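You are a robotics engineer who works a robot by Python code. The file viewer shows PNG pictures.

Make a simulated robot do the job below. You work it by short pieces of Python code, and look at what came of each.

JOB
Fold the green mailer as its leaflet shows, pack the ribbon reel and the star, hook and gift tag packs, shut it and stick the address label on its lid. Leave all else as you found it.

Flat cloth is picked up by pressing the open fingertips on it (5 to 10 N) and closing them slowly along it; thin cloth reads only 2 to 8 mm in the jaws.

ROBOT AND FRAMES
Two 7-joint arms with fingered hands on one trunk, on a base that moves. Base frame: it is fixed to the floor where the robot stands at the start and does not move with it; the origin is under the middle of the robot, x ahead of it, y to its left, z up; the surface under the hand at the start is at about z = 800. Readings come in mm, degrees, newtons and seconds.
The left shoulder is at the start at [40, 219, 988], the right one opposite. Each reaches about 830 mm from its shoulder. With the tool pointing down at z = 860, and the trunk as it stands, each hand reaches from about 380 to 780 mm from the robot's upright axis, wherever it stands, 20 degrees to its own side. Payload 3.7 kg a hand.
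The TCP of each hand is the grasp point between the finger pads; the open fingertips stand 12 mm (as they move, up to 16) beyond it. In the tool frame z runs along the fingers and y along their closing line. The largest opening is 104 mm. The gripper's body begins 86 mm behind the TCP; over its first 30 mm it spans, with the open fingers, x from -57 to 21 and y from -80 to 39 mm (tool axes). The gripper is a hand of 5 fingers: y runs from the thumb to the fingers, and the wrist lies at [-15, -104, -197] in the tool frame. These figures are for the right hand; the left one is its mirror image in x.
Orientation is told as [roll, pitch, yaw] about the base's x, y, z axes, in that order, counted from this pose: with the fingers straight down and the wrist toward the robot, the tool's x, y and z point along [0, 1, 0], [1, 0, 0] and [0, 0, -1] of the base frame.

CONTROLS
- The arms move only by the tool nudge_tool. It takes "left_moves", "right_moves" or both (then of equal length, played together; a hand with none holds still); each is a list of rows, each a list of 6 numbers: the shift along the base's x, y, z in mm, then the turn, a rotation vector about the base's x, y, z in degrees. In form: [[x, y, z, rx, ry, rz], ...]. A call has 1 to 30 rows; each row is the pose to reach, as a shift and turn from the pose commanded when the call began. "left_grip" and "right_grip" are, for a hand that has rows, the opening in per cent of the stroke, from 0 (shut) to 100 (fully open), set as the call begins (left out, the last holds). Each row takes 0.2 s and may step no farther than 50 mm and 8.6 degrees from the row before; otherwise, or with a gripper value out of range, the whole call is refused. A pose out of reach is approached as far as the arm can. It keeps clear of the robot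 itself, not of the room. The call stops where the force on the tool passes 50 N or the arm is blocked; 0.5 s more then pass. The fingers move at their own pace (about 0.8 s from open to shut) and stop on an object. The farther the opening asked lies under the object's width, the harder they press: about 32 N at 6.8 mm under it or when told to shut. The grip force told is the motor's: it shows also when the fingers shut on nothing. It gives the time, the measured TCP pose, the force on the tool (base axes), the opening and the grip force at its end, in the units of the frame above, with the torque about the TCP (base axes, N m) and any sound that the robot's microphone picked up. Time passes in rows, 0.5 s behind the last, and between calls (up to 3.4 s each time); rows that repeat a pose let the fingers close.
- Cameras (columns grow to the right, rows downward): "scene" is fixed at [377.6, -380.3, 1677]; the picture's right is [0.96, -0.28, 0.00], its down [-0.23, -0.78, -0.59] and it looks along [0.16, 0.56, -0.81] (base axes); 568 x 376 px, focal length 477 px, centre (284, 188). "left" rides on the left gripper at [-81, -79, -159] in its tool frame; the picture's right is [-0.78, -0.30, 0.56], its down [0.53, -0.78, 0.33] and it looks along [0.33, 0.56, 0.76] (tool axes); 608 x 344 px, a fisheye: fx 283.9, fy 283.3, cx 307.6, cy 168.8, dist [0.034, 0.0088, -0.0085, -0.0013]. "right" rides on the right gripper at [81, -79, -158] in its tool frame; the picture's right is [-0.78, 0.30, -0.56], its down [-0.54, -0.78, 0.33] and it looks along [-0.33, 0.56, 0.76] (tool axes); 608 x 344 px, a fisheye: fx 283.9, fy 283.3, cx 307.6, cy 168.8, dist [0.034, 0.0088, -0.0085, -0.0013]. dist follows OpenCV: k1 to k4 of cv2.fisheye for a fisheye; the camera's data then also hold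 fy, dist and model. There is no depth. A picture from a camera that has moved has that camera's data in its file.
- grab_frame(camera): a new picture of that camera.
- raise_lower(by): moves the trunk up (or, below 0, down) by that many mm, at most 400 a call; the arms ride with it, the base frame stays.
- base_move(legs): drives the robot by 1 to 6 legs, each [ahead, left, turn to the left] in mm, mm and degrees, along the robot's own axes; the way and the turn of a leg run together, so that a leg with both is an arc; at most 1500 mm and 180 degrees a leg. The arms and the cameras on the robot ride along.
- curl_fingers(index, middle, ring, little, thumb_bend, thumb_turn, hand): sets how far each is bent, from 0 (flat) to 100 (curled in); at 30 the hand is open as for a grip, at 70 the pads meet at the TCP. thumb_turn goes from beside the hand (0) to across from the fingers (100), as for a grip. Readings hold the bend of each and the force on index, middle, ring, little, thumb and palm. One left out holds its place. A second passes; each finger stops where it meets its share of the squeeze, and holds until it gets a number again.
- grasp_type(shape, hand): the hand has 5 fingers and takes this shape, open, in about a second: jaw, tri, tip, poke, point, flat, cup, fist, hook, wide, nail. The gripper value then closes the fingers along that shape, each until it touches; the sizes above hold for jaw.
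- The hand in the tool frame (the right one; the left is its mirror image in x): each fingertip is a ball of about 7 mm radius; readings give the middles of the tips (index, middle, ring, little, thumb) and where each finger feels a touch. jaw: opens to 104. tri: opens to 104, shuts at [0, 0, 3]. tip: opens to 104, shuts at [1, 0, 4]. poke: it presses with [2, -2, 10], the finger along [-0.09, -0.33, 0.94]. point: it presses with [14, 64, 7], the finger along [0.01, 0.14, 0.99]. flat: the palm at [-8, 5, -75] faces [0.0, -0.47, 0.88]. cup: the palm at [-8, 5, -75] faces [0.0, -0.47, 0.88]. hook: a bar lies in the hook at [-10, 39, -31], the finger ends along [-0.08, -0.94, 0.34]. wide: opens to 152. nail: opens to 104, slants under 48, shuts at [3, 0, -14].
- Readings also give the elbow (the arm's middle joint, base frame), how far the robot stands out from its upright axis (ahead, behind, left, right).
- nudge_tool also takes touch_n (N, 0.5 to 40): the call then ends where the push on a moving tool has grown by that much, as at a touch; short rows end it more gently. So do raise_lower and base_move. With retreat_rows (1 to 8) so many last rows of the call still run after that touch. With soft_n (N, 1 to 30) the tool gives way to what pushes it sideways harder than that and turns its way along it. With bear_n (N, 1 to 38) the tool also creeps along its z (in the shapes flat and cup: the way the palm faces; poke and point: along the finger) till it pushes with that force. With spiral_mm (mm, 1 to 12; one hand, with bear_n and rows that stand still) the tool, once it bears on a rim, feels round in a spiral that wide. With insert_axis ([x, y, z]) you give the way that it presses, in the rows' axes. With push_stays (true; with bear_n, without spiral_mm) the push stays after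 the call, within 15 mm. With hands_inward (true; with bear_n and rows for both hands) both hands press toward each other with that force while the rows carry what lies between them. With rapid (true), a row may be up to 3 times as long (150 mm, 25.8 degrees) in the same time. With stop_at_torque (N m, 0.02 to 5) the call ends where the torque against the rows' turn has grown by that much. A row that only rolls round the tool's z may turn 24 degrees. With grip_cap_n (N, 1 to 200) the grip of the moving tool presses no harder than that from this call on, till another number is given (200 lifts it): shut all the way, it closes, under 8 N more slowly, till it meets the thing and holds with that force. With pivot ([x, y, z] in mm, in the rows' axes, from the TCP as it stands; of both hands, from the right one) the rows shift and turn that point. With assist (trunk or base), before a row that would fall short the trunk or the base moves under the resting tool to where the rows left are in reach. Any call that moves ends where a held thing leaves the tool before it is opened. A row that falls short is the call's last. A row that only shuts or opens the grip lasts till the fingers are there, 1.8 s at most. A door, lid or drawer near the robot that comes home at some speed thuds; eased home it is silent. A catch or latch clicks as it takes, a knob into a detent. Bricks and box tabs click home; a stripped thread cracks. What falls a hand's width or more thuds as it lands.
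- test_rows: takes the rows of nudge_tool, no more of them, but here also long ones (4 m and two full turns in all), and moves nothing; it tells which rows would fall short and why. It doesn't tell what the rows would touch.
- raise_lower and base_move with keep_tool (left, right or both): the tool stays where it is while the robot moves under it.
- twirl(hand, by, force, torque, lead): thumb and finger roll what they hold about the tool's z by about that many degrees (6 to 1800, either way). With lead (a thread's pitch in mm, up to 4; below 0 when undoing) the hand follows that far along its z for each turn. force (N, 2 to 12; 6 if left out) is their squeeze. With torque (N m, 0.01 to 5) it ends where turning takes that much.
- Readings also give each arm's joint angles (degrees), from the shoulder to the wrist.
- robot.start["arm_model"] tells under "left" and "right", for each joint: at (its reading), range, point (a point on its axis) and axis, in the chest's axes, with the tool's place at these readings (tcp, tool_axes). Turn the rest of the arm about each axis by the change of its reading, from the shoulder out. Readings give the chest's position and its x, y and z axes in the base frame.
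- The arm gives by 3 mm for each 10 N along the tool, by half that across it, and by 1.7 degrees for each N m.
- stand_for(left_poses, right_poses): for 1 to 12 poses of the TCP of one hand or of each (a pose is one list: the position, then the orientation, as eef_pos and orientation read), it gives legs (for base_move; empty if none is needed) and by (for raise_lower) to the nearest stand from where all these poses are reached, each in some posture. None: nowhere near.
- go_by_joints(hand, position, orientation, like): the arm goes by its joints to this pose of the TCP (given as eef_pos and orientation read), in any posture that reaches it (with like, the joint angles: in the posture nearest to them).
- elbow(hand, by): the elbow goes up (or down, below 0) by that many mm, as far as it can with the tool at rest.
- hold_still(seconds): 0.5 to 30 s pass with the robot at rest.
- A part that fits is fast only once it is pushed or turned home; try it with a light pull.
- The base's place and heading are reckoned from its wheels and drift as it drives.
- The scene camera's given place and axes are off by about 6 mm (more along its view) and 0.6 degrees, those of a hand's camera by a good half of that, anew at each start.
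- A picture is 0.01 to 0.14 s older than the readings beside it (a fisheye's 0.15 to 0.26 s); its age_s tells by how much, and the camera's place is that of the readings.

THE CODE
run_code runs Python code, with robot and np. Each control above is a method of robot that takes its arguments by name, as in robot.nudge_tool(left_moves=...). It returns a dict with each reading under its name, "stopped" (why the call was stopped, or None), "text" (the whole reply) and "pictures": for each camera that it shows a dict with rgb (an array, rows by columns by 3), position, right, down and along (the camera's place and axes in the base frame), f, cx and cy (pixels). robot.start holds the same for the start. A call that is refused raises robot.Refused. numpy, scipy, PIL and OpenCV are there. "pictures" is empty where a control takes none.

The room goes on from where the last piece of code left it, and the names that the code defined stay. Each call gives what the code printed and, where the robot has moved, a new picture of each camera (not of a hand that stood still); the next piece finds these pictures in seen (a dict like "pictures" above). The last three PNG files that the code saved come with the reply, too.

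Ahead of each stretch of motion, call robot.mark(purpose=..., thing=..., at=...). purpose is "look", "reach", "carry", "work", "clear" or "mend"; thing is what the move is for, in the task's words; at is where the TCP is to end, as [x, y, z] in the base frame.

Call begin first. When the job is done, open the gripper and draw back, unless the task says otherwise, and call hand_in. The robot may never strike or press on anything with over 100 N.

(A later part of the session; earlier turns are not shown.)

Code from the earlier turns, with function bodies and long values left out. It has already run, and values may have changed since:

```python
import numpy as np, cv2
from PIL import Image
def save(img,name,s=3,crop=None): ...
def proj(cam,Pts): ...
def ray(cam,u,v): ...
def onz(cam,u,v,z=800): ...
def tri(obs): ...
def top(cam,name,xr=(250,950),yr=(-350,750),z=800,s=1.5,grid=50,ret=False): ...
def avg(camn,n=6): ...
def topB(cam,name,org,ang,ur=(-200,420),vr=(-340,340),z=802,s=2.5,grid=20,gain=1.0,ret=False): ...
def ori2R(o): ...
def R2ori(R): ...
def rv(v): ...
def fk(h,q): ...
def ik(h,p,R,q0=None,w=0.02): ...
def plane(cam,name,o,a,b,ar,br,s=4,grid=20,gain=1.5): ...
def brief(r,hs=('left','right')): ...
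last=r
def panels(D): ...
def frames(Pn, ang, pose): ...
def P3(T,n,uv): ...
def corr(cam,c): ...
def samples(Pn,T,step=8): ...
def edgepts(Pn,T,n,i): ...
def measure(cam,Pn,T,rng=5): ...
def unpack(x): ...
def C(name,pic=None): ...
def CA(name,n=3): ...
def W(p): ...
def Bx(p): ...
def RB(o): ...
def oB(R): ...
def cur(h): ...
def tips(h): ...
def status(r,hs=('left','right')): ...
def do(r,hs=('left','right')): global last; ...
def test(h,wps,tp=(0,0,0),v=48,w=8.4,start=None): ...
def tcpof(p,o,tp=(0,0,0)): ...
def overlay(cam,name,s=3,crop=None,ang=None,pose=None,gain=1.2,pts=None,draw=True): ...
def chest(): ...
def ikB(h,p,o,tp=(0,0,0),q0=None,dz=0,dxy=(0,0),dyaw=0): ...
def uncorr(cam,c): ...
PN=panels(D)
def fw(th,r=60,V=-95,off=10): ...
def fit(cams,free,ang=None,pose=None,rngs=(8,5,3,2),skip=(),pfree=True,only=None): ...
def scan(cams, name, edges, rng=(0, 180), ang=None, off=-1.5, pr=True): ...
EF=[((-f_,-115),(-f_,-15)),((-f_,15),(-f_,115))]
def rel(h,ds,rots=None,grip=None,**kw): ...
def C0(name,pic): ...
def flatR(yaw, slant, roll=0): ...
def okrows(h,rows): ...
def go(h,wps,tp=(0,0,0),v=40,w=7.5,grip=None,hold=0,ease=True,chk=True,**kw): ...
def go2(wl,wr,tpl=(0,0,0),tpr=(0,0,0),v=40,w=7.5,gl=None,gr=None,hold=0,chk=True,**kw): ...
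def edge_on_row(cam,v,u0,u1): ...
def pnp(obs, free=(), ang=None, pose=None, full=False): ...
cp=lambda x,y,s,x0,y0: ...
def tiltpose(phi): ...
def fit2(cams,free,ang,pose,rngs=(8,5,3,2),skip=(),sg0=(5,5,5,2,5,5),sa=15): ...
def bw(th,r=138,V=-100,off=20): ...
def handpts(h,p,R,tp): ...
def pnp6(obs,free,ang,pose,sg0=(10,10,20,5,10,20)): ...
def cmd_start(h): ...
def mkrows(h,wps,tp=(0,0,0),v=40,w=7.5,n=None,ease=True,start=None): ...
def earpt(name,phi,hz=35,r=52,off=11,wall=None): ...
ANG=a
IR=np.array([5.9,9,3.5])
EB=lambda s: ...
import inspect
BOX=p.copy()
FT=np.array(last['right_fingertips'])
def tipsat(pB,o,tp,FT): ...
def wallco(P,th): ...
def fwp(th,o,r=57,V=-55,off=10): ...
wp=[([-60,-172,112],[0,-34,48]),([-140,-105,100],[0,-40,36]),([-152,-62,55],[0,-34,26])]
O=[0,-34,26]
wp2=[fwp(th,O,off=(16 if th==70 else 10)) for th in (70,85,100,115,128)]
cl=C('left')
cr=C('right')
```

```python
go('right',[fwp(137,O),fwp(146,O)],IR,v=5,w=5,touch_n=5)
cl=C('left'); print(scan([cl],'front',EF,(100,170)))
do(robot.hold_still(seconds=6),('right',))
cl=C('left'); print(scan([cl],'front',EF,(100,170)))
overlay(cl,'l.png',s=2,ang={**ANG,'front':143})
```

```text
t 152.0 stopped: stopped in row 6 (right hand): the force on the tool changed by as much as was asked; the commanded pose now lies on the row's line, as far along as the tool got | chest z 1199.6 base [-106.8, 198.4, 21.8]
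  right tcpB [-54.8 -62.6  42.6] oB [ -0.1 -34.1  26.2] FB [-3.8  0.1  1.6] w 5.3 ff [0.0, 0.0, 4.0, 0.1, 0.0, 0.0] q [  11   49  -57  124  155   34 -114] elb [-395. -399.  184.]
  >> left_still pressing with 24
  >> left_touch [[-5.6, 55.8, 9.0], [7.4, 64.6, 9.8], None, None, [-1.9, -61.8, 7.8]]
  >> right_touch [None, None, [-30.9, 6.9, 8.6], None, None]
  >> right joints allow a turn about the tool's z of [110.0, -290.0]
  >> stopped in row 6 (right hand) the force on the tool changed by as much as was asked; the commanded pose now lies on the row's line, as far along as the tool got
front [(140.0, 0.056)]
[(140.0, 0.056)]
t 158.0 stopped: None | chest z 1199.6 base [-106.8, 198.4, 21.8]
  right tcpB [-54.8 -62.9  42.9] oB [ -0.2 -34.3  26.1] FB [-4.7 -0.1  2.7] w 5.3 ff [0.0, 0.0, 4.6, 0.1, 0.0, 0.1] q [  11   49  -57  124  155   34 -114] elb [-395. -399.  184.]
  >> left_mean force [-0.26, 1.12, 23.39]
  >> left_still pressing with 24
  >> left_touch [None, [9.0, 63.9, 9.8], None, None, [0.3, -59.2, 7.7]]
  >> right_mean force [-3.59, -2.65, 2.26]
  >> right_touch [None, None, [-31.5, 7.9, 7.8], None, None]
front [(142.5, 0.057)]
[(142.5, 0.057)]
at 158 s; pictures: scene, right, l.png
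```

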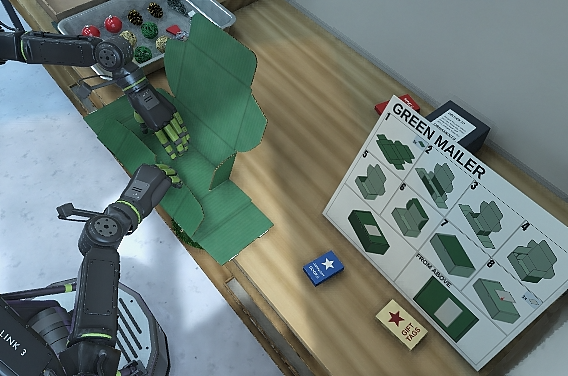

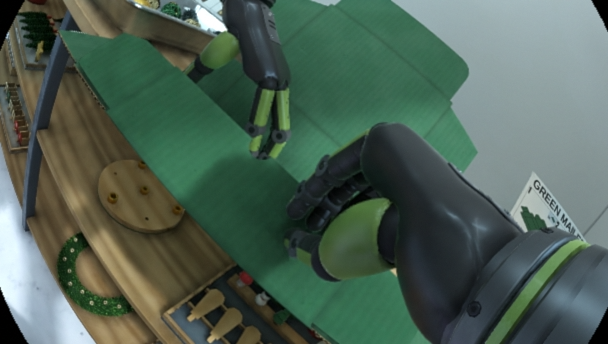

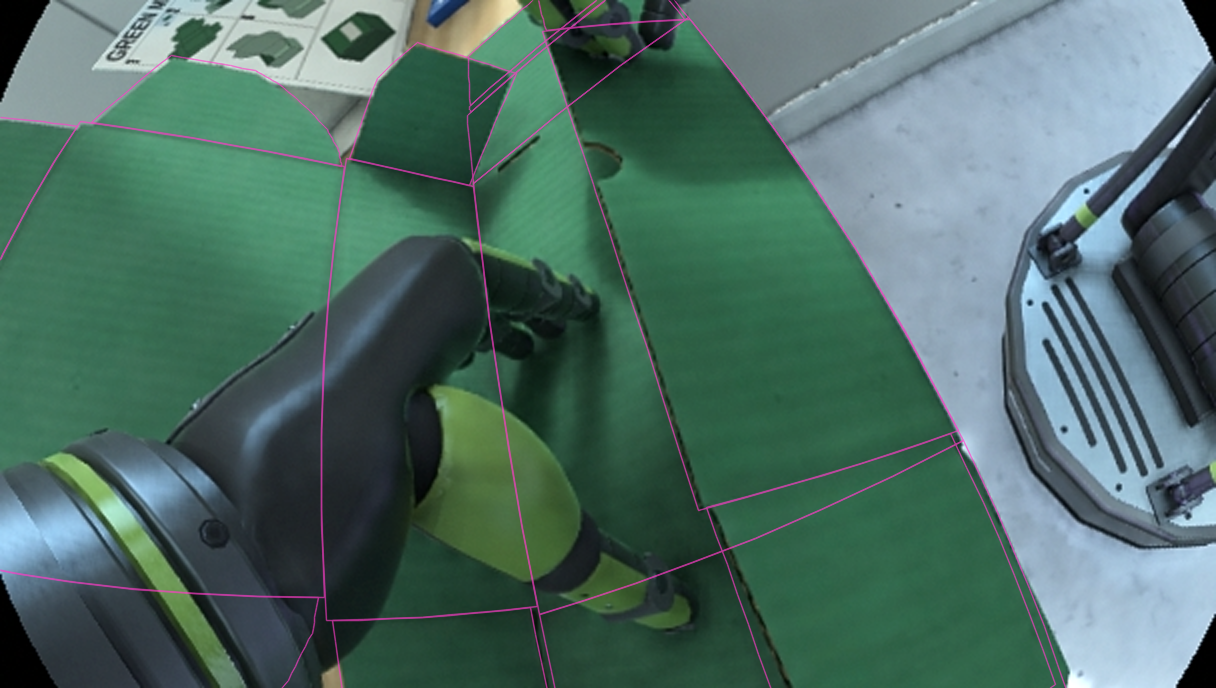

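```python
def handmodel(FT,h='right'):
    # capsules (a,b,r) in the tool frame from the fingertip readings
    FT=np.array(FT,float).copy(); s=1 if h=='right' else -1; FT[:,0]*=s; caps=[]
    MC=[(10,30,-79),(-10,31,-81),(-29,29,-82),(-46,24,-88)]; Ls=[(44,28,23),(46,29,23),(44,28,23),(37,23,21)]
    for i in range(4):
        m=np.array(MC[i],float); t=FT[i]; d=t-m; L=np.linalg.norm(d); l=np.array(Ls[i],float)
        ks=np.linspace(0,2.6,200); ch=[np.array([l[0]+l[1]*np.cos(np.radians(35*k))+l[2]*np.cos(np.radians(60*k)),l[1]*np.sin(np.radians(35*k))+l[2]*np.sin(np.radians(60*k))]) for k in ks]
        j=np.argmin([abs(np.linalg.norm(c)-L) for c in ch]); k=ks[j]; a0=np.arctan2(ch[j][1],ch[j][0]); e1=d/L; e2=np.cross(e1,[1,0,0]); e2/=np.linalg.norm(e2)
        dr=lambda a: e1*np.cos(a)+e2*np.sin(a)
        p1=m+l[0]*dr(a0); p2=p1+l[1]*dr(a0-np.radians(35*k))
        caps+=[(m,p1,9),(p1,p2,8),(p2,t,7)]
    m=np.array([2,-30,-92.]); t=FT[4]; d=t-m; L=np.linalg.norm(d); e1=d/L; e2=-np.cross(e1,[1,0,0]); e2/=np.linalg.norm(e2)
    p1=m+e1*L*0.48+e2*12; p2=m+e1*L*0.78+e2*9
    caps+=[(m,p1,15),(p1,p2,9),(p2,t,7.5)]
    for x in (4,-16,-38): caps+=[(np.array([x,22,-88.]),np.array([-15+(x+15)*.5,-38,-128.]),19)]
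    caps+=[(np.array([-15,-45,-135.]),np.array([-15,-104,-197.]),36),(np.array([81,-79,-158.]),np.array([81,-79,-158.]),25)]
    M=np.array([s,1,1.]); return [(a*M,b*M,r) for a,b,r in caps]
def drawhand(im,cam,h,s,crop=None):
    p_,R=cur(h); x0,y0=(0,0) if crop is None else crop[:2]
    for a,b,r in handmodel(last[h+'_fingertips'],h)[:-1]:
        for q in np.linspace(a,b,4):
            X=p_+R@q; u=proj(cam,X[None])[0]; d=X-cam['position']; n=np.cross(d,cam['down']); n/=np.linalg.norm(n); rr=np.linalg.norm(proj(cam,(X+n*r)[None])[0]-u)
            cv2.circle(im,tuple(np.round((u-[x0,y0]+.5)*s-.5).astype(int)),int(rr*s),(255,255,0),1,cv2.LINE_AA)
    return im
cr=CA('right'); cl=CA('left'); cs=CA('scene')
Image.fromarray(drawhand(drawhand(overlay(cr,None,s=2,draw=False,gain=1.6),cr,'right',2),cr,'left',2)).save('r.png')
Image.fromarray(drawhand(overlay(cl,None,s=2,draw=False,gain=1.6),cl,'left',2)).save('l.png')
cp_=(40,20,280,280)
Image.fromarray(drawhand(drawhand(overlay(cs,None,s=4,crop=cp_,draw=False,gain=1.6),cs,'left',4,cp_),cs,'right',4,cp_)).save('s.png')
```

```text
at 158 s; pictures: r.png, l.png, s.png
```

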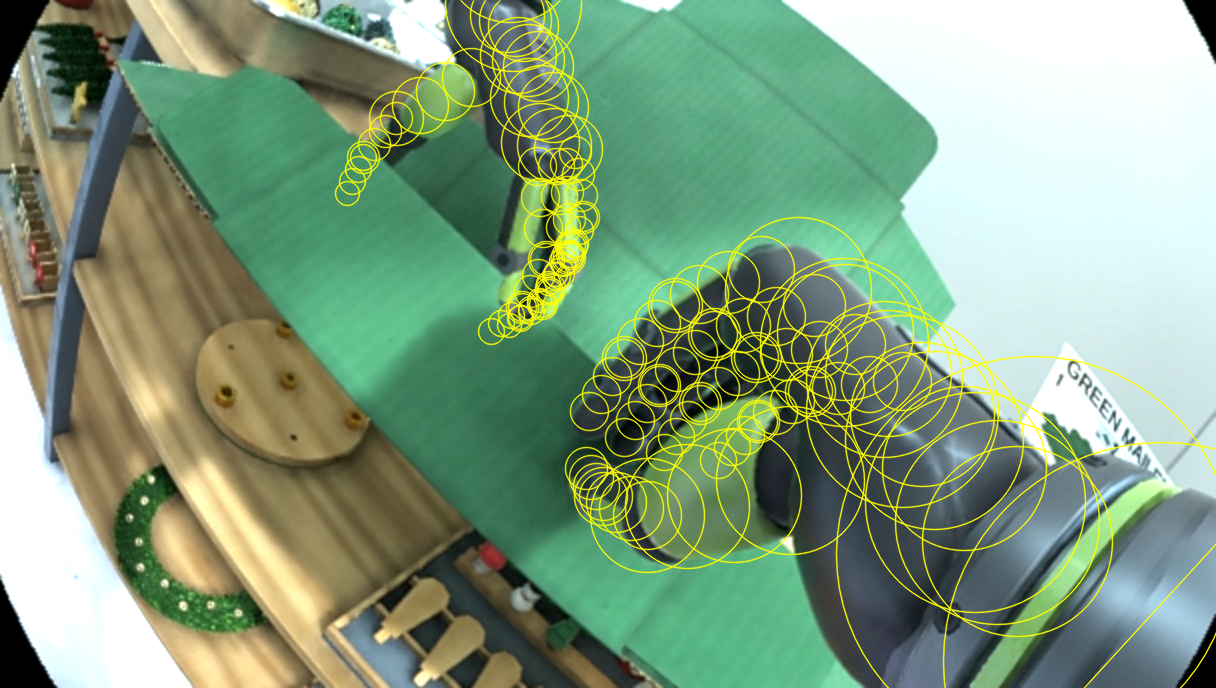

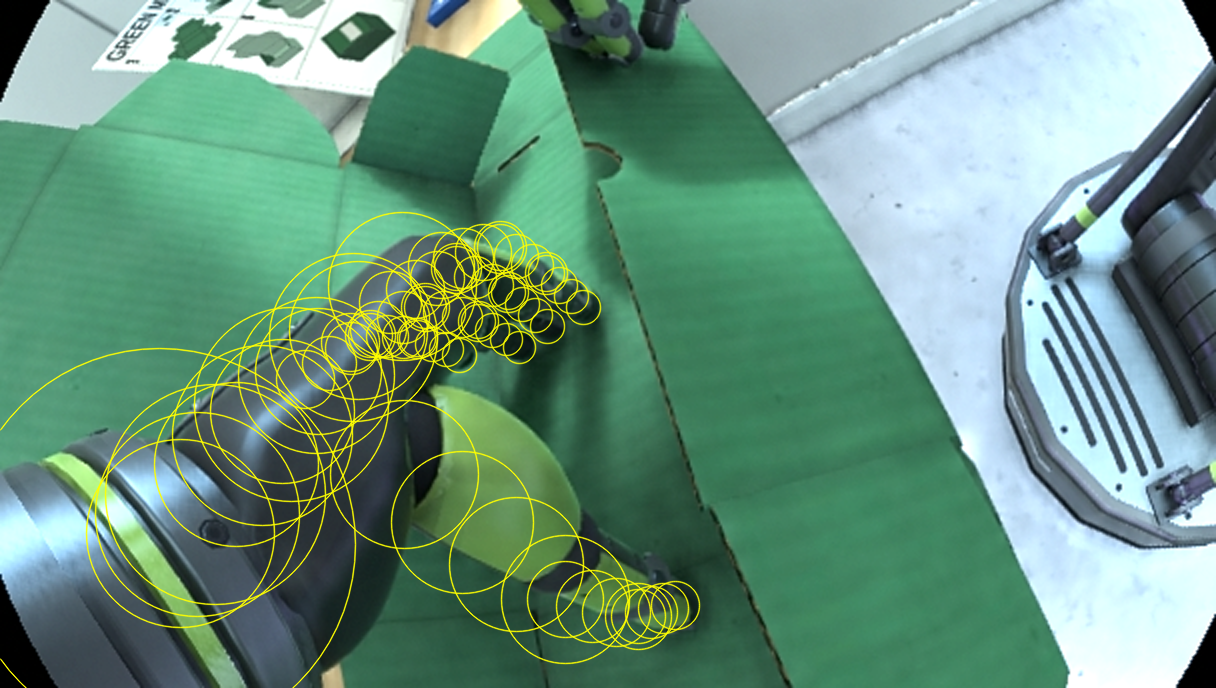

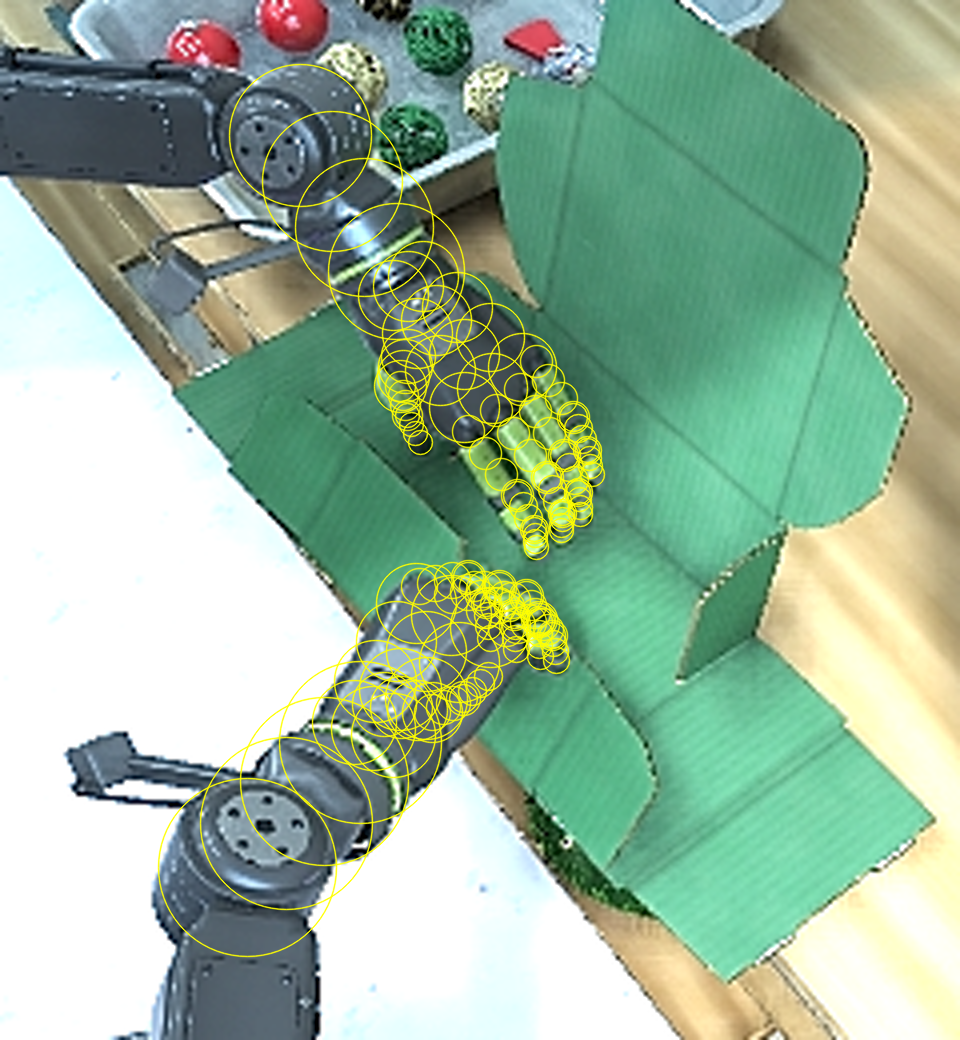

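```python
src=inspect.getsource(handmodel).replace("Ls=[(44,28,23),(46,29,23),(44,28,23),(37,23,21)]","Ls=[(42,26,21),(44,27,21),(42,26,21),(36,22,20)]").replace("e2*12","e2*4").replace("e2*9","e2*5")
exec(src)
CN=[f+str(k) for f in 'IMRLT' for k in (1,2,3)]+['palmI','palmM','palmL','wrist','cam']
from matplotlib.path import Path as _P
```

```text
Traceback (most recent call last):
  File "code73", line 4, in <module>
    from matplotlib.path import Path as _P
ModuleNotFoundError: No module named 'matplotlib'
at 158 s; pictures: none, as the robot has not moved
```

```python
def polyd(q,poly):
    poly=np.array(poly,float); a=poly; b=np.roll(poly,-1,0); e=b-a
    t=np.clip(((q[:,None]-a)*e).sum(2)/(e*e).sum(1),0,1); d=np.linalg.norm(q[:,None]-a-t[...,None]*e,axis=2).min(1)
    cr_=((a[:,1]>q[:,1:2])!=(b[:,1]>q[:,1:2]))&(q[:,0:1]<a[:,0]+(q[:,1:2]-a[:,1])*e[:,0]/(e[:,1]+1e-12)); return np.where(cr_.sum(1)%2==1,0,d)
def hpts(h,pB,o,tp,FT):
    R=ori2R(o) if np.ndim(o)==1 else o; P=[];r=[];nm=[]
    for (a,b,rr),n in zip(handmodel(FT,h),CN):
        for q in np.linspace(a,b,7): P.append(np.array(pB)+R@(q-np.array(tp))); r.append(rr); nm.append(n)
    return np.array(P),np.array(r),nm
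def clear(h,pB,o,tp,FT,ang,lim=12,pr=True,other=None):
    P,r,nm=hpts(h,pB,o,tp,FT); T=frames(PN,{**ANG,**ang},np.array([0,0,0,0.])); out={}
    for n,v in PN.items():
        L=(P-T[n][1])@T[n][0]; d=np.hypot(polyd(L[:,:2],v[3]),np.maximum(abs(L[:,2]+1.5)-1.5,0))-r; i=np.argmin(d)
        if d[i]<lim: out[n]=(round(float(d[i])),nm[i],'in' if L[i,2]>-1.5 else 'out',L[i,:2].round().astype(int).tolist())
    if other is not None:
        P2,r2,n2=other; d=np.linalg.norm(P[:,None]-P2,axis=2)-r[:,None]-r2; i,j=np.unravel_index(np.argmin(d),d.shape)
        if d[i,j]<40: out['hand']=(round(float(d[i,j])),nm[i],n2[j])
    i=np.argmin(P[:,2]-r)
    if P[i,2]-r[i]<lim-3: out['table']=(round(float(P[i,2]-r[i]+3)),nm[i])
    if pr: print(np.round(pB).astype(int),np.round(o).astype(int) if np.ndim(o)==1 else '',out)
    return out
def now(h):
    p_,R=cur(h); return hpts(h,Bx(p_),rv([0,0,-BOX[3]])@R,(0,0,0),last[h+'_fingertips'])
FTC=np.array([[5.8,9,4],[-10.8,9,4.1],[-27.2,9.9,1.2],[-42.7,11.8,-13.2],[-.2,-9.3,3.2]])
def earpose(h,name,phi,o,hz,r,gap,wall,FT=None,tp=None):
    FT=FTC*([1,1,1] if h=='right' else [-1,1,1]) if FT is None else FT; tp=FT[1] if tp is None else tp
    par='back' if name[1]=='b' else 'front'
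    for off in np.arange(10,70,1.):
        pB=earpt(name,phi,hz,r,off,wall); c=clear(h,pB,o,tp,FT,{name:phi,par:wall},lim=99,pr=False)
        if c[name][0]>=gap: break
    return pB,o
MR=FTC[1]
LH=now('left')
for phi,o,r_ in ((0,[0,-40,45],50),(20,[0,-40,52],50),(45,[0,-40,65],50),(75,[0,-38,80],52),(100,[0,-32,90],52),(125,[0,-25,98],55),(140,[0,-22,100],55)):
    pB,o=earpose('right','efR',phi,o,35,r_,0,82); print(phi,end=' '); clear('right',pB,o,MR,FTC,{'efR':phi,'front':82},other=LH); print('    ',ikB('right',pB,o,MR))
```

```text
0 [-107 -168   31] [  0 -40  45] {'efR': (0, 'L3', 'out', [-125, -197])}
     q [ -21   61  -21  114  164  -18 -126] err 0.0 elbow [-495. -440.  240.] wrist [-257. -324.  113.]
20 [ -85 -172   34] [  0 -40  52] {'efR': (0, 'R2', 'out', [-135, -184])}
     q [  -5   65  -34  107  164  -26 -121] err 0.0 elbow [-453. -452.  251.] wrist [-215. -345.  116.]
45 [ -60 -165   38] [  0 -40  65] {'efR': (0, 'R2', 'out', [-134, -187])}
     q [  20   64  -54   95  160  -41 -114] err 0.0 elbow [-392. -452.  255.] wrist [-147. -363.  119.]
75 [ -36 -143   41] [  0 -38  80] {'efR': (0, 'M2', 'out', [-134, -172])}
     q [  38   55  -64   82  150  -57 -107] err 0.0 elbow [-327. -430.  248.] wrist [ -69. -354.  130.]
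100 [ -29 -123   42] [  0 -32  90] {'efR': (0, 'I2', 'out', [-136, -156])}
     q [  49   50  -72   78  143  -63 -102] err 0.0 elbow [-285. -415.  257.] wrist [ -25. -326.  153.]
125 [ -26 -103   43] [  0 -25  98] {'efR': (0, 'I2', 'out', [-136, -161])}
     q [ 57  46 -79  77 137 -65 -97] err 0.0 elbow [-251. -399.  272.] wrist [   4. -289.  177.]
140 [-29 -91  42] [  0 -22 100] {'efR': (0, 'I2', 'out', [-135, -165])}
     q [ 60  44 -82  79 134 -64 -95] err 0.0 elbow [-242. -395.  278.] wrist [   6. -268.  186.]
at 158 s; pictures: none, as the robot has not moved
```

```python
wp=[fwp(125,O),fwp(105,[0,-34,29]),fwp(88,[0,-34,33],V=-65,off=13),fwp(78,[0,-35,38],V=-90,off=18),([-116,-160,36],[0,-36,48])]
test('right',wp,IR)
robot.mark(purpose='reach',thing='right front ear of the green mailer',at=tcpof(*wp[-1],IR))
go('right',wp,IR,v=22,w=6)
cl=CA('left'); cr=CA('right'); cs=CA('scene')
print(scan([cl,cr,cs],'front',EF,(60,120)))
a,p=fit([cl,cr,cs],['front','back','efR','efL'],ang={**ANG,'front':83},skip=('ebR',))
overlay(cl,'l.png',s=2,ang=a,pose=p); overlay(cr,'r.png',s=2,ang=a,pose=p)
```

```text
every row is in reach
right fingertips at the last pose, as now bent (base frame): [[287.0, 159.0, 840.0], [303.0, 154.0, 839.0], [318.0, 149.0, 843.0], [332.0, 138.0, 853.0], [288.0, 141.0, 829.0]]
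t 160.3 stopped: None | chest z 1198.4 base [-106.8, 198.4, 21.8]
  right tcpB [-117.5 -174.    34.6] oB [  0.1 -35.6  48.3] FB [-0.7 -0.5 -0.2] w 5.5 ff [0.0, 0.1, 0.4, 0.0, 0.1, 0.0] q [-21  61 -15 115 136 -22 -96] elb [-492. -438.  238.]
  >> left_still pressing with 24
  >> left_touch [[-5.6, 56.4, 9.4], [7.9, 64.4, 8.2], None, None, [-1.2, -62.3, 7.6]]
  >> right_touch [None, None, [-34.4, 30.0, -11.5], None, None]
  >> right joints allow a turn about the tool's z of [80.0, -250.0]
front [(83.5, 0.039), (82.0, 0.105), (73.0, 0.045)]
[(83.5, 0.039), (82.0, 0.105), (73.0, 0.045)]
n [47, 66, 109] med 0.26 [320.6 354.4 803.   26.6] {'front': 78.0, 'back': 67.2, 'wR': 5.9, 'lid': -0.2, 'ebR': 80.0, 'ebL': -1.2, 'efR': 0.0, 'efL': -3.0}
at 160 s; pictures: scene, right, left, l.png, r.png
```

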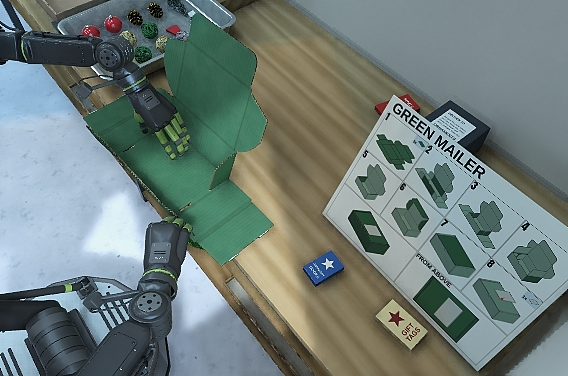

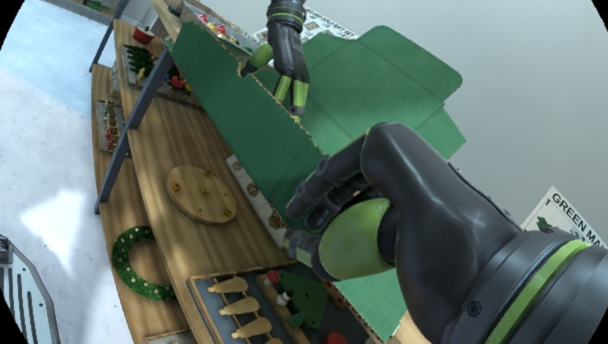

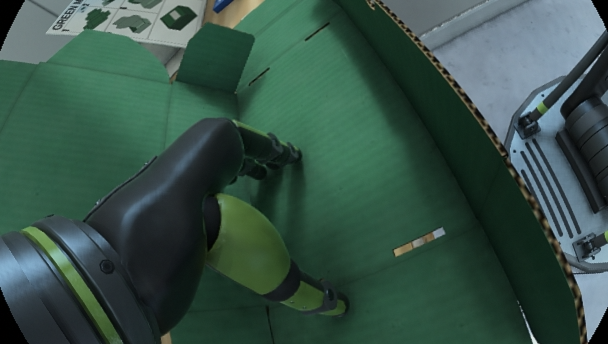

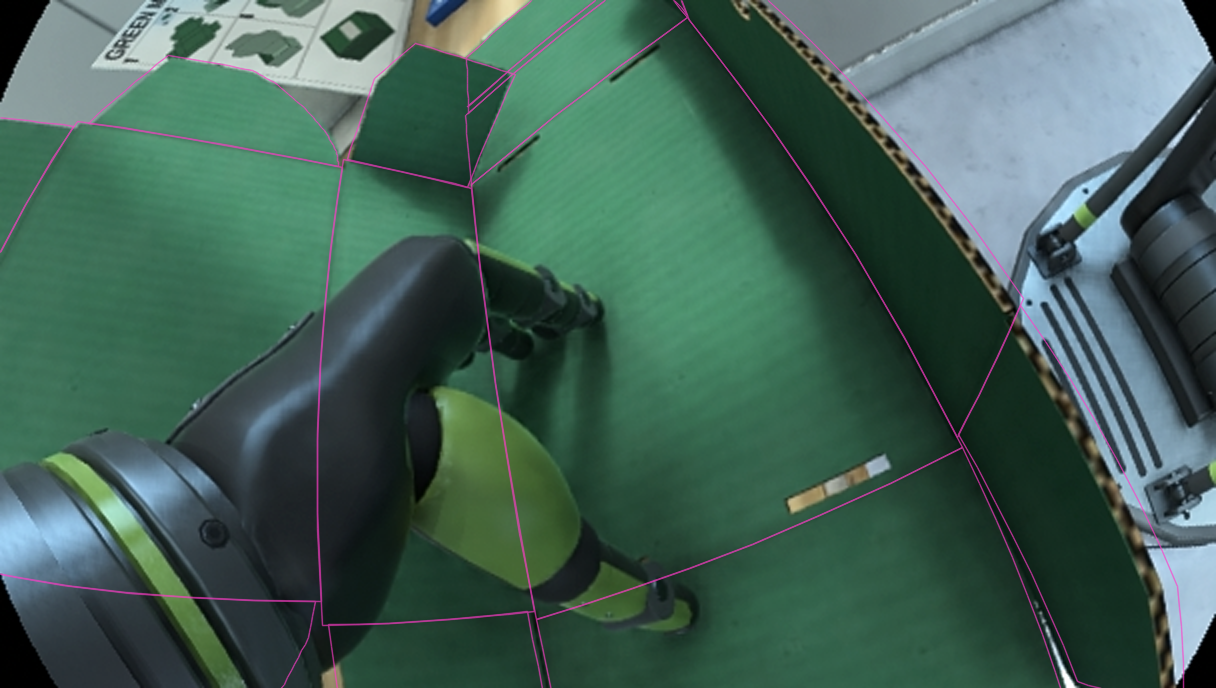

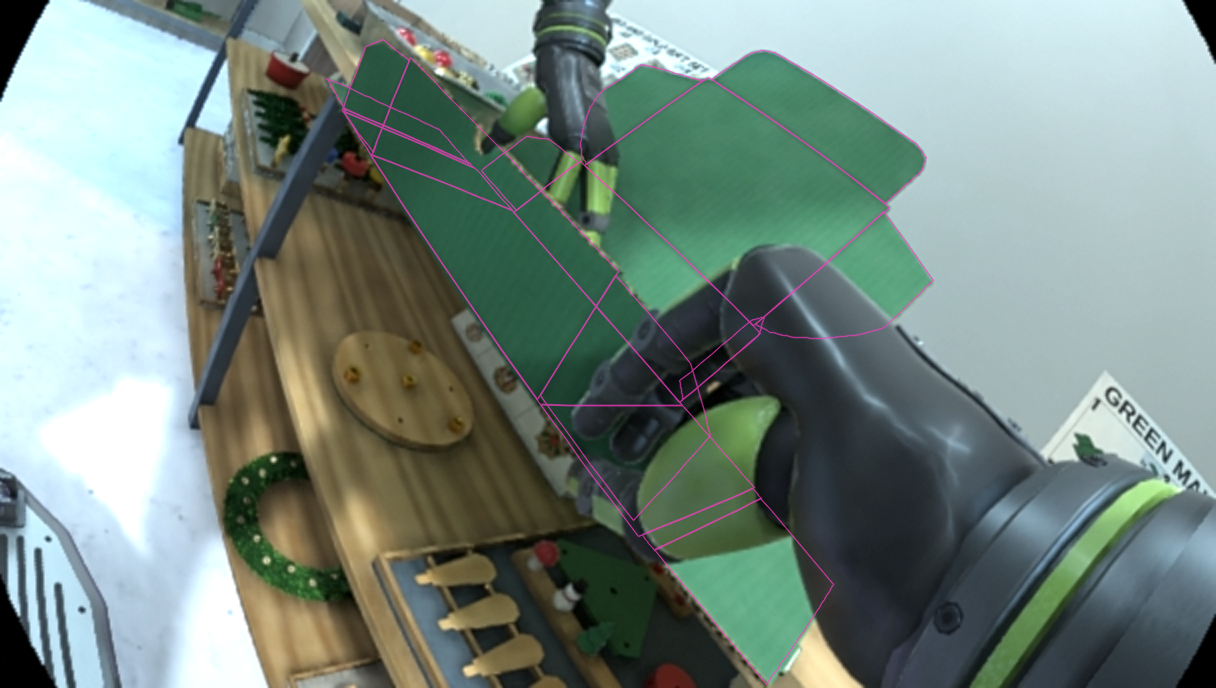

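```python
BOX=np.array([319.3,354.0,803,26.6]); ANG['front']=82; ANG['back']=67
wp=[earpose('right','efR',phi,o,35,r_,0,81) for phi,o,r_ in ((20,[0,-38,55],50),(45,[0,-38,65],50),(75,[0,-36,80],52),(100,[0,-31,90],52),(122,[0,-25,97],55))]
wpe=earpose('right','efR',140,[0,-22,100],35,55,0,79)
robot.mark(purpose='work',thing='right front ear of the green mailer',at=tcpof(*wpe,MR))
go('right',wp,MR,v=16,w=5)
cl=C('left'); cr=C('right')
def EFe(s): 
    n='efL' if s>0 else 'efR'; q=PN[n][3]; return [(q[1],q[2]),(q[2],q[3]),(q[3],q[4])]
r=scan([cl,cr],'front',EF,(60,120)); ANG['front']=r[0][0]
r=scan([cl,cr],'efR',EFe(-1),(60,170))
overlay(cl,'l.png',s=2,ang={**ANG,'efR':122}); overlay(cr,'r.png',s=2,ang={**ANG,'efR':122})
```

```text
t 163.8 stopped: None | chest z 1199.5 base [-106.8, 198.4, 21.8]
  right tcpB [ -36.2 -114.4   42.5] oB [  0.3 -24.8  97. ] FB [ 0.6 -0.9  0.3] w 5.1 ff [0.6, 0.1, 0.1, 0.0, 0.0, 0.0] q [ 39  40 -48  79 116 -76 -87] elb [-279. -375.  207.]
  >> left_still pressing with 24
  >> left_touch [[-5.5, 58.5, 9.2], [8.4, 65.2, 8.1], None, None, [-0.7, -60.7, 7.1]]
  >> right_touch [[10.7, 25.6, -5.7], None, None, None, None]
  >> right joints allow a turn about the tool's z of [60.0, -110.0]
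front [(81.5, 0.04), (82.0, 0.098)]
efR [(91.5, 0.017), (120.5, 0.059)]
at 164 s; pictures: scene, right, left, l.png, r.png
```

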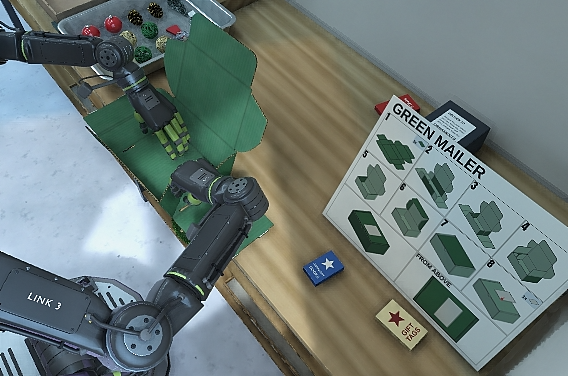

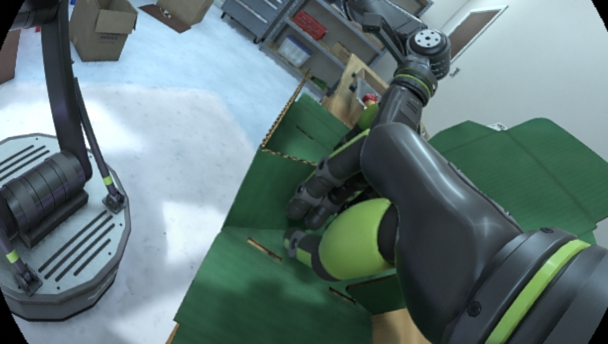

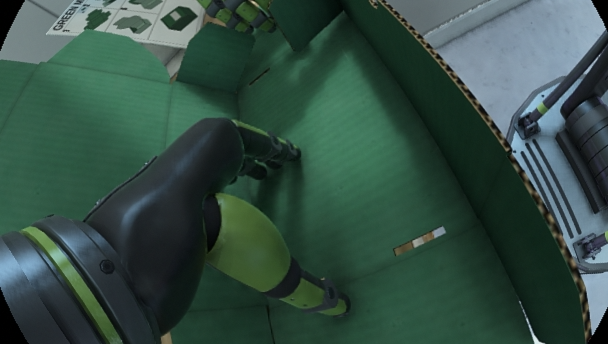

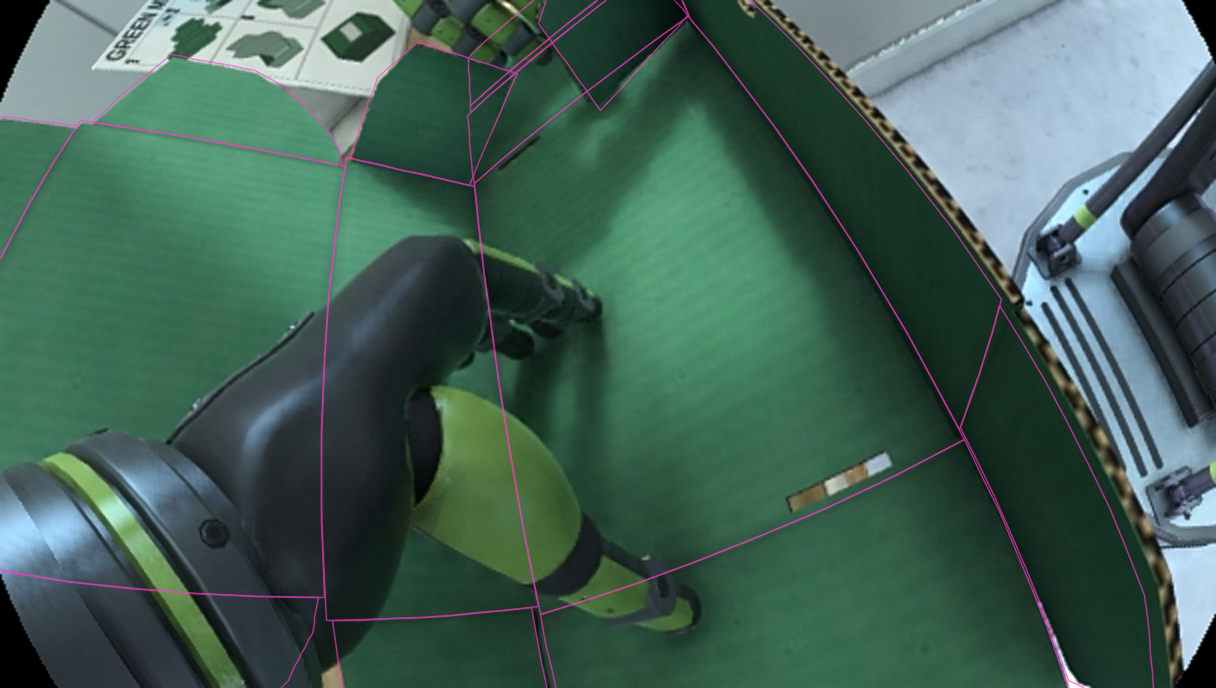

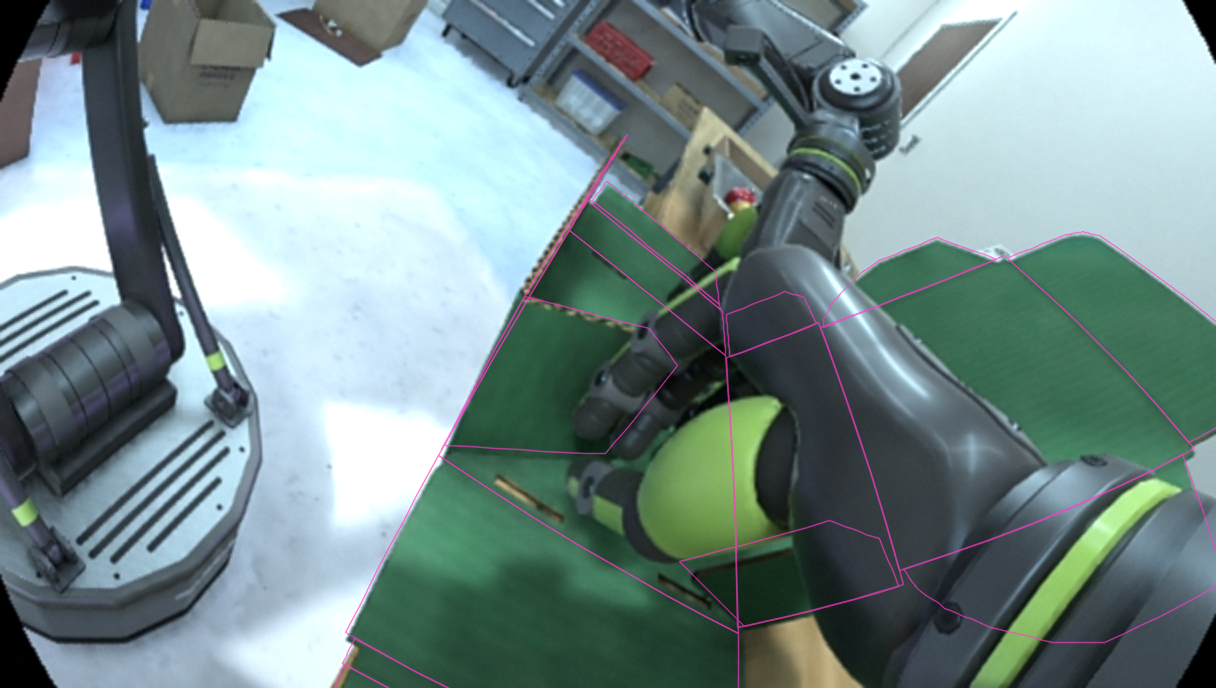

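```python
wp=[earpose('right','efR',ph,o,35,53,0,80) for ph,o in ((133,[0,-23,99]),(144,[0,-22,100]))]
go('right',wp,MR,v=6,w=5,touch_n=3)
do(robot.hold_still(seconds=5),('right',))
cl=CA('left'); cr=CA('right')
r=scan([cl,cr],'front',EF,(60,120)); ANG['front']=r[1][0]
r=scan([cl,cr],'efR',EFe(-1),(60,170)); ANG['efR']=r[1][0]
r=scan([cl,cr],'ebR',EB(-1),(40,120))
overlay(cl,'l.png',s=2,gain=1.6); overlay(cr,'r.png',s=2,gain=1.6)
```

```text
t 165.0 stopped: None | chest z 1199.5 base [-106.8, 198.4, 21.8]
  right tcpB [ -43.6 -100.    44.4] oB [ -0.3 -22.2  99.8] FB [ 0.1 -1.2 -1.3] w 4.3 ff [1.0, 0.1, 0.0, 0.0, 0.1, 0.1] q [ 40  40 -49  82 112 -76 -84] elb [-277. -373.  210.]
  >> left_still pressing with 24
  >> left_touch [[-5.2, 57.3, 8.2], [8.6, 63.7, 9.7], None, None, [-0.7, -60.5, 6.5]]
  >> right_touch [[11.3, 14.3, 6.0], None, None, None, None]
  >> right joints allow a turn about the tool's z of [220.0, -110.0]
t 170.1 stopped: None | chest z 1199.5 base [-106.8, 198.4, 21.8]
  right tcpB [-43.4 -99.7  44.3] oB [ -0.2 -22.3  99.8] FB [ 1.5 -1.2  0.2] w 4.5 ff [0.5, 0.0, 0.1, 0.1, 0.1, 0.0] q [ 40  40 -49  82 112 -76 -84] elb [-277. -373.  210.]
  >> left_mean force [-1.81, 0.63, 24.97]
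  >> left_still pressing with 24
  >> left_touch [[-5.9, 58.2, 9.3], [7.3, 64.0, 8.8], None, None, [-1.0, -61.4, 7.4]]
  >> right_mean force [0.63, -0.35, 0.29]
  >> right_touch [[11.3, 16.7, 6.3], None, None, None, None]
front [(72.0, 0.032), (73.0, 0.087)]
efR [(136.5, 0.025), (137.0, 0.077)]
ebR [(67.0, 0.057), (75.5, 0.065)]
at 170 s; pictures: scene, right, l.png, r.png
```

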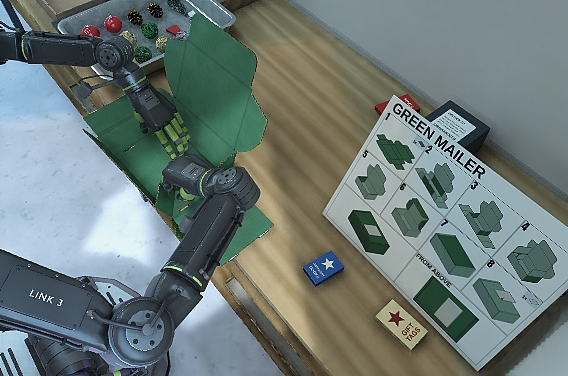

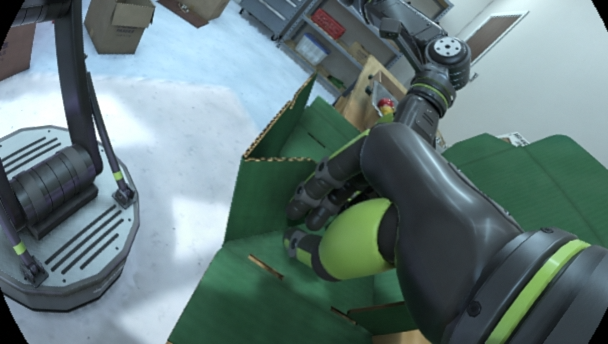

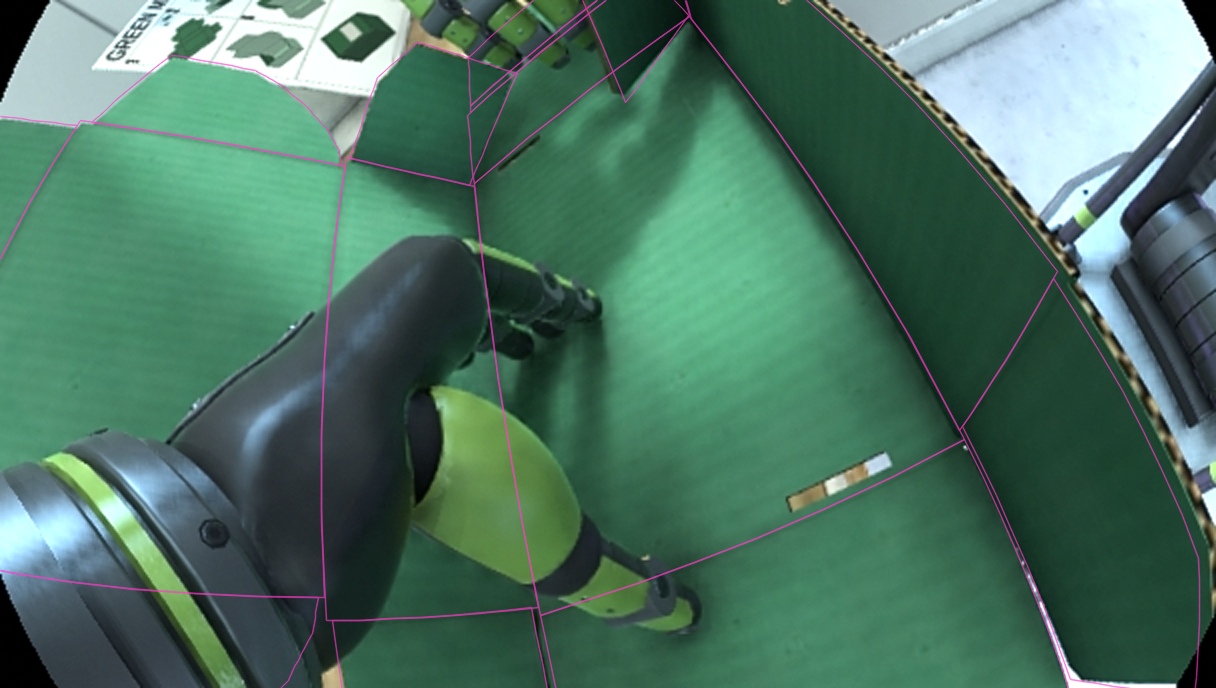

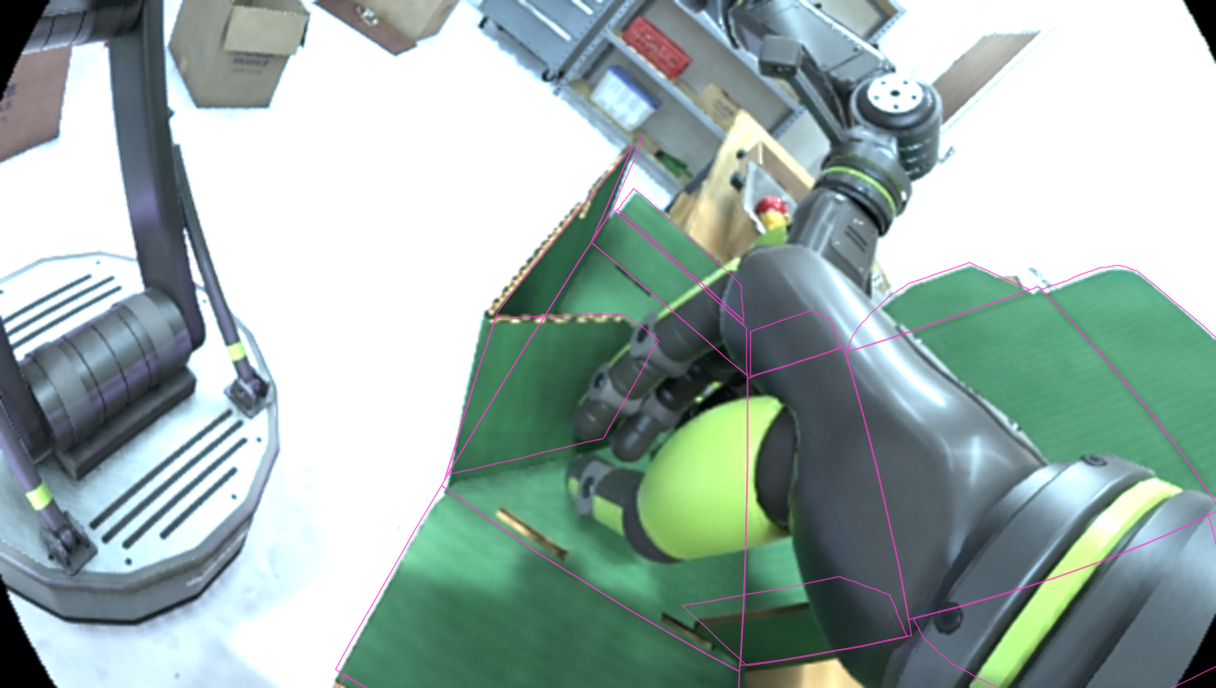

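```python
def FTopen(w,h='right'):
    # fingertips for an opening w (mm), shape wide/jaw
    y=w/2+7; zf=lambda y0,L,y: -80+np.sqrt(L*L-(y-y0)**2)
    F=np.array([[6,y,zf(33,87.9,y)],[-11,y,zf(33,88.2,y)],[-27.5,y+1,zf(33,84,y+1)],[-43,y*0.9+4,zf(22,69.5,y*.9+4)],[0,-y-1,-90+np.sqrt(96.5**2-(y+1-33)**2)]])
    return F*([1,1,1] if h=='right' else [-1,1,1])
print(FTopen(104).round(),np.array(last['left_fingertips']),last['left_gripper_width'])
LH=now('left')
A={'efR':80,'ebR':78,'front':73}
for pB,o,w_ in (([28,-62,14],[0,0,85],45),([28,-62,14],[0,0,70],45),([25,-68,14],[0,0,75],40),([25,-68,60],[0,0,75],40),([15,-85,105],[0,-8,80],40)):
    clear('right',pB,o,(0,0,0),FTopen(w_),A,lim=25,other=LH); print('   ',ikB('right',pB,o))
```

```text
[[  6.  59.   4.]
 [-11.  59.   4.]
 [-28.  60.  -0.]
 [-43.  57. -20.]
 [  0. -60.   3.]] [[ -6.4  58.1   2.4]
 [ 11.3  61.4   1.3]
 [ 27.6  59.9   0.6]
 [ 43.   58.  -20. ]
 [  0.1 -59.7   0.3]] 106.7
[ 28 -62  14] [ 0  0 85] {'base': (-1, 'M3', 'in', [42, -34]), 'back': (7, 'L3', 'in', [99, -35]), 'lid': (24, 'L1', 'in', [144, -36]), 'ebR': (21, 'T1', 'in', [111, -184]), 'soR': (22, 'T3', 'in', [25, -92]), 'hand': (21, 'M2', 'M2'), 'table': (2, 'M3')}
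    q [ 50  28 -59  78  84 -68 -56] err 0.0 elbow [-215. -323.  220.] wrist [  34. -167.  211.]
[ 28 -62  14] [ 0  0 70] {'base': (-1, 'M3', 'in', [48, -38]), 'back': (2, 'L3', 'in', [101, -48]), 'lid': (18, 'L1', 'in', [146, -49]), 'soR': (24, 'T3', 'in', [18, -91]), 'hand': (22, 'I2', 'M2'), 'table': (2, 'M3')}
    q [ 44  30 -54  86  72 -64 -37] err 0.0 elbow [-236. -330.  202.] wrist [   6. -165.  211.]
[ 25 -68  14] [ 0  0 75] {'base': (-1, 'M3', 'in', [43, -45]), 'back': (6, 'L3', 'in', [99, -52]), 'lid': (23, 'L1', 'in', [144, -51]), 'ebR': (19, 'T1', 'in', [107, -193]), 'soR': (19, 'T3', 'in', [18, -95]), 'hand': (30, 'I2', 'M2'), 'table': (2, 'M3')}
    q [ 46  31 -56  84  77 -64 -44] err 0.0 elbow [-233. -334.  209.] wrist [  12. -173.  211.]
[ 25 -68  60] [ 0  0 75] {'back': (24, 'L3', 'in', [141, -52]), 'hand': (38, 'I2', 'M1')}
    q [ 49  32 -55  89  78 -69 -39] err 0.0 elbow [-225. -342.  225.] wrist [  12. -173.  257.]
[ 15 -85 105] [ 0 -8 80] {}
    q [ 50  38 -52  92  92 -69 -48] err 0.0 elbow [-239. -370.  241.] wrist [   7. -216.  286.]
at 170 s; pictures: none, as the robot has not moved
```

```python
wp=[earpose('right','efR',ph,o,35,55,0,73) for ph,o in ((120,[0,-22,98]),(100,[0,-22,94]),(78,[0,-22,90]))]
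wp+=[(np.array(wp[-1][0])+[6,-4,25],[0,-20,89]),(np.array(wp[-1][0])+[14,6,62],[0,-15,88]),([10,-105,112],[0,-8,86])]
for w_ in wp: clear('right',*w_,MR,FTC,A,lim=12,other=LH)
HR=([12,-62,17],[0,0,85])
robot.mark(purpose='reach',thing='base of the green mailer (to hold it down)',at=tcpof(*HR))
go('right',wp,MR,v=24,w=6)
cl=C('left'); cr=C('right')
r=scan([cl,cr],'front',EF,(60,120)); ANG['front']=r[1][0]
r=scan([cl,cr],'efR',EFe(-1),(50,170)); ANG['efR']=r[1][0]
r=scan([cl,cr],'ebR',EB(-1),(40,120))
overlay(cl,'l.png',s=2,gain=1.6); overlay(cr,'r.png',s=2,gain=1.6)
```

```text
[ -33 -107   50] [  0 -22  98] {'efR': (-8, 'T3', 'out', [-112, -167])}
[ -33 -125   50] [  0 -22  94] {'efR': (-7, 'I3', 'in', [-121, -160])}
[ -41 -149   48] [  0 -22  90] {'efR': (2, 'R2', 'out', [-130, -194])}
[ -35 -153   73] [  0 -20  89] {'efR': (10, 'M3', 'out', [-148, -188])}
[ -27 -143  110] [  0 -15  88] {}
[  10 -105  112] [ 0 -8 86] {}
t 172.5 stopped: None | chest z 1199.3 base [-106.8, 198.4, 21.8]
  right tcpB [  -1.7 -114.7  114. ] oB [ 0.  -7.8 86.2] FB [0.  0.4 1.2] w 4.6 ff [0.1, 0.0, 0.0, 0.1, 0.0, 0.0] q [ 52  43 -52  93  99 -73 -55] elb [-250. -392.  254.]
  >> left_still pressing with 24
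  >> left_touch [[-5.4, 57.8, 9.2], [8.5, 63.5, 8.8], None, None, [-0.7, -60.8, 6.9]]
  >> right joints allow a turn about the tool's z of [190.0, -130.0]
front [(72.0, 0.031), (71.0, 0.027)]
efR [(139.5, 0.002), (80.0, 0.14)]
ebR [(76.0, 0.002), (78.0, 0.065)]
at 172 s; pictures: scene, right, l.png, r.png
```

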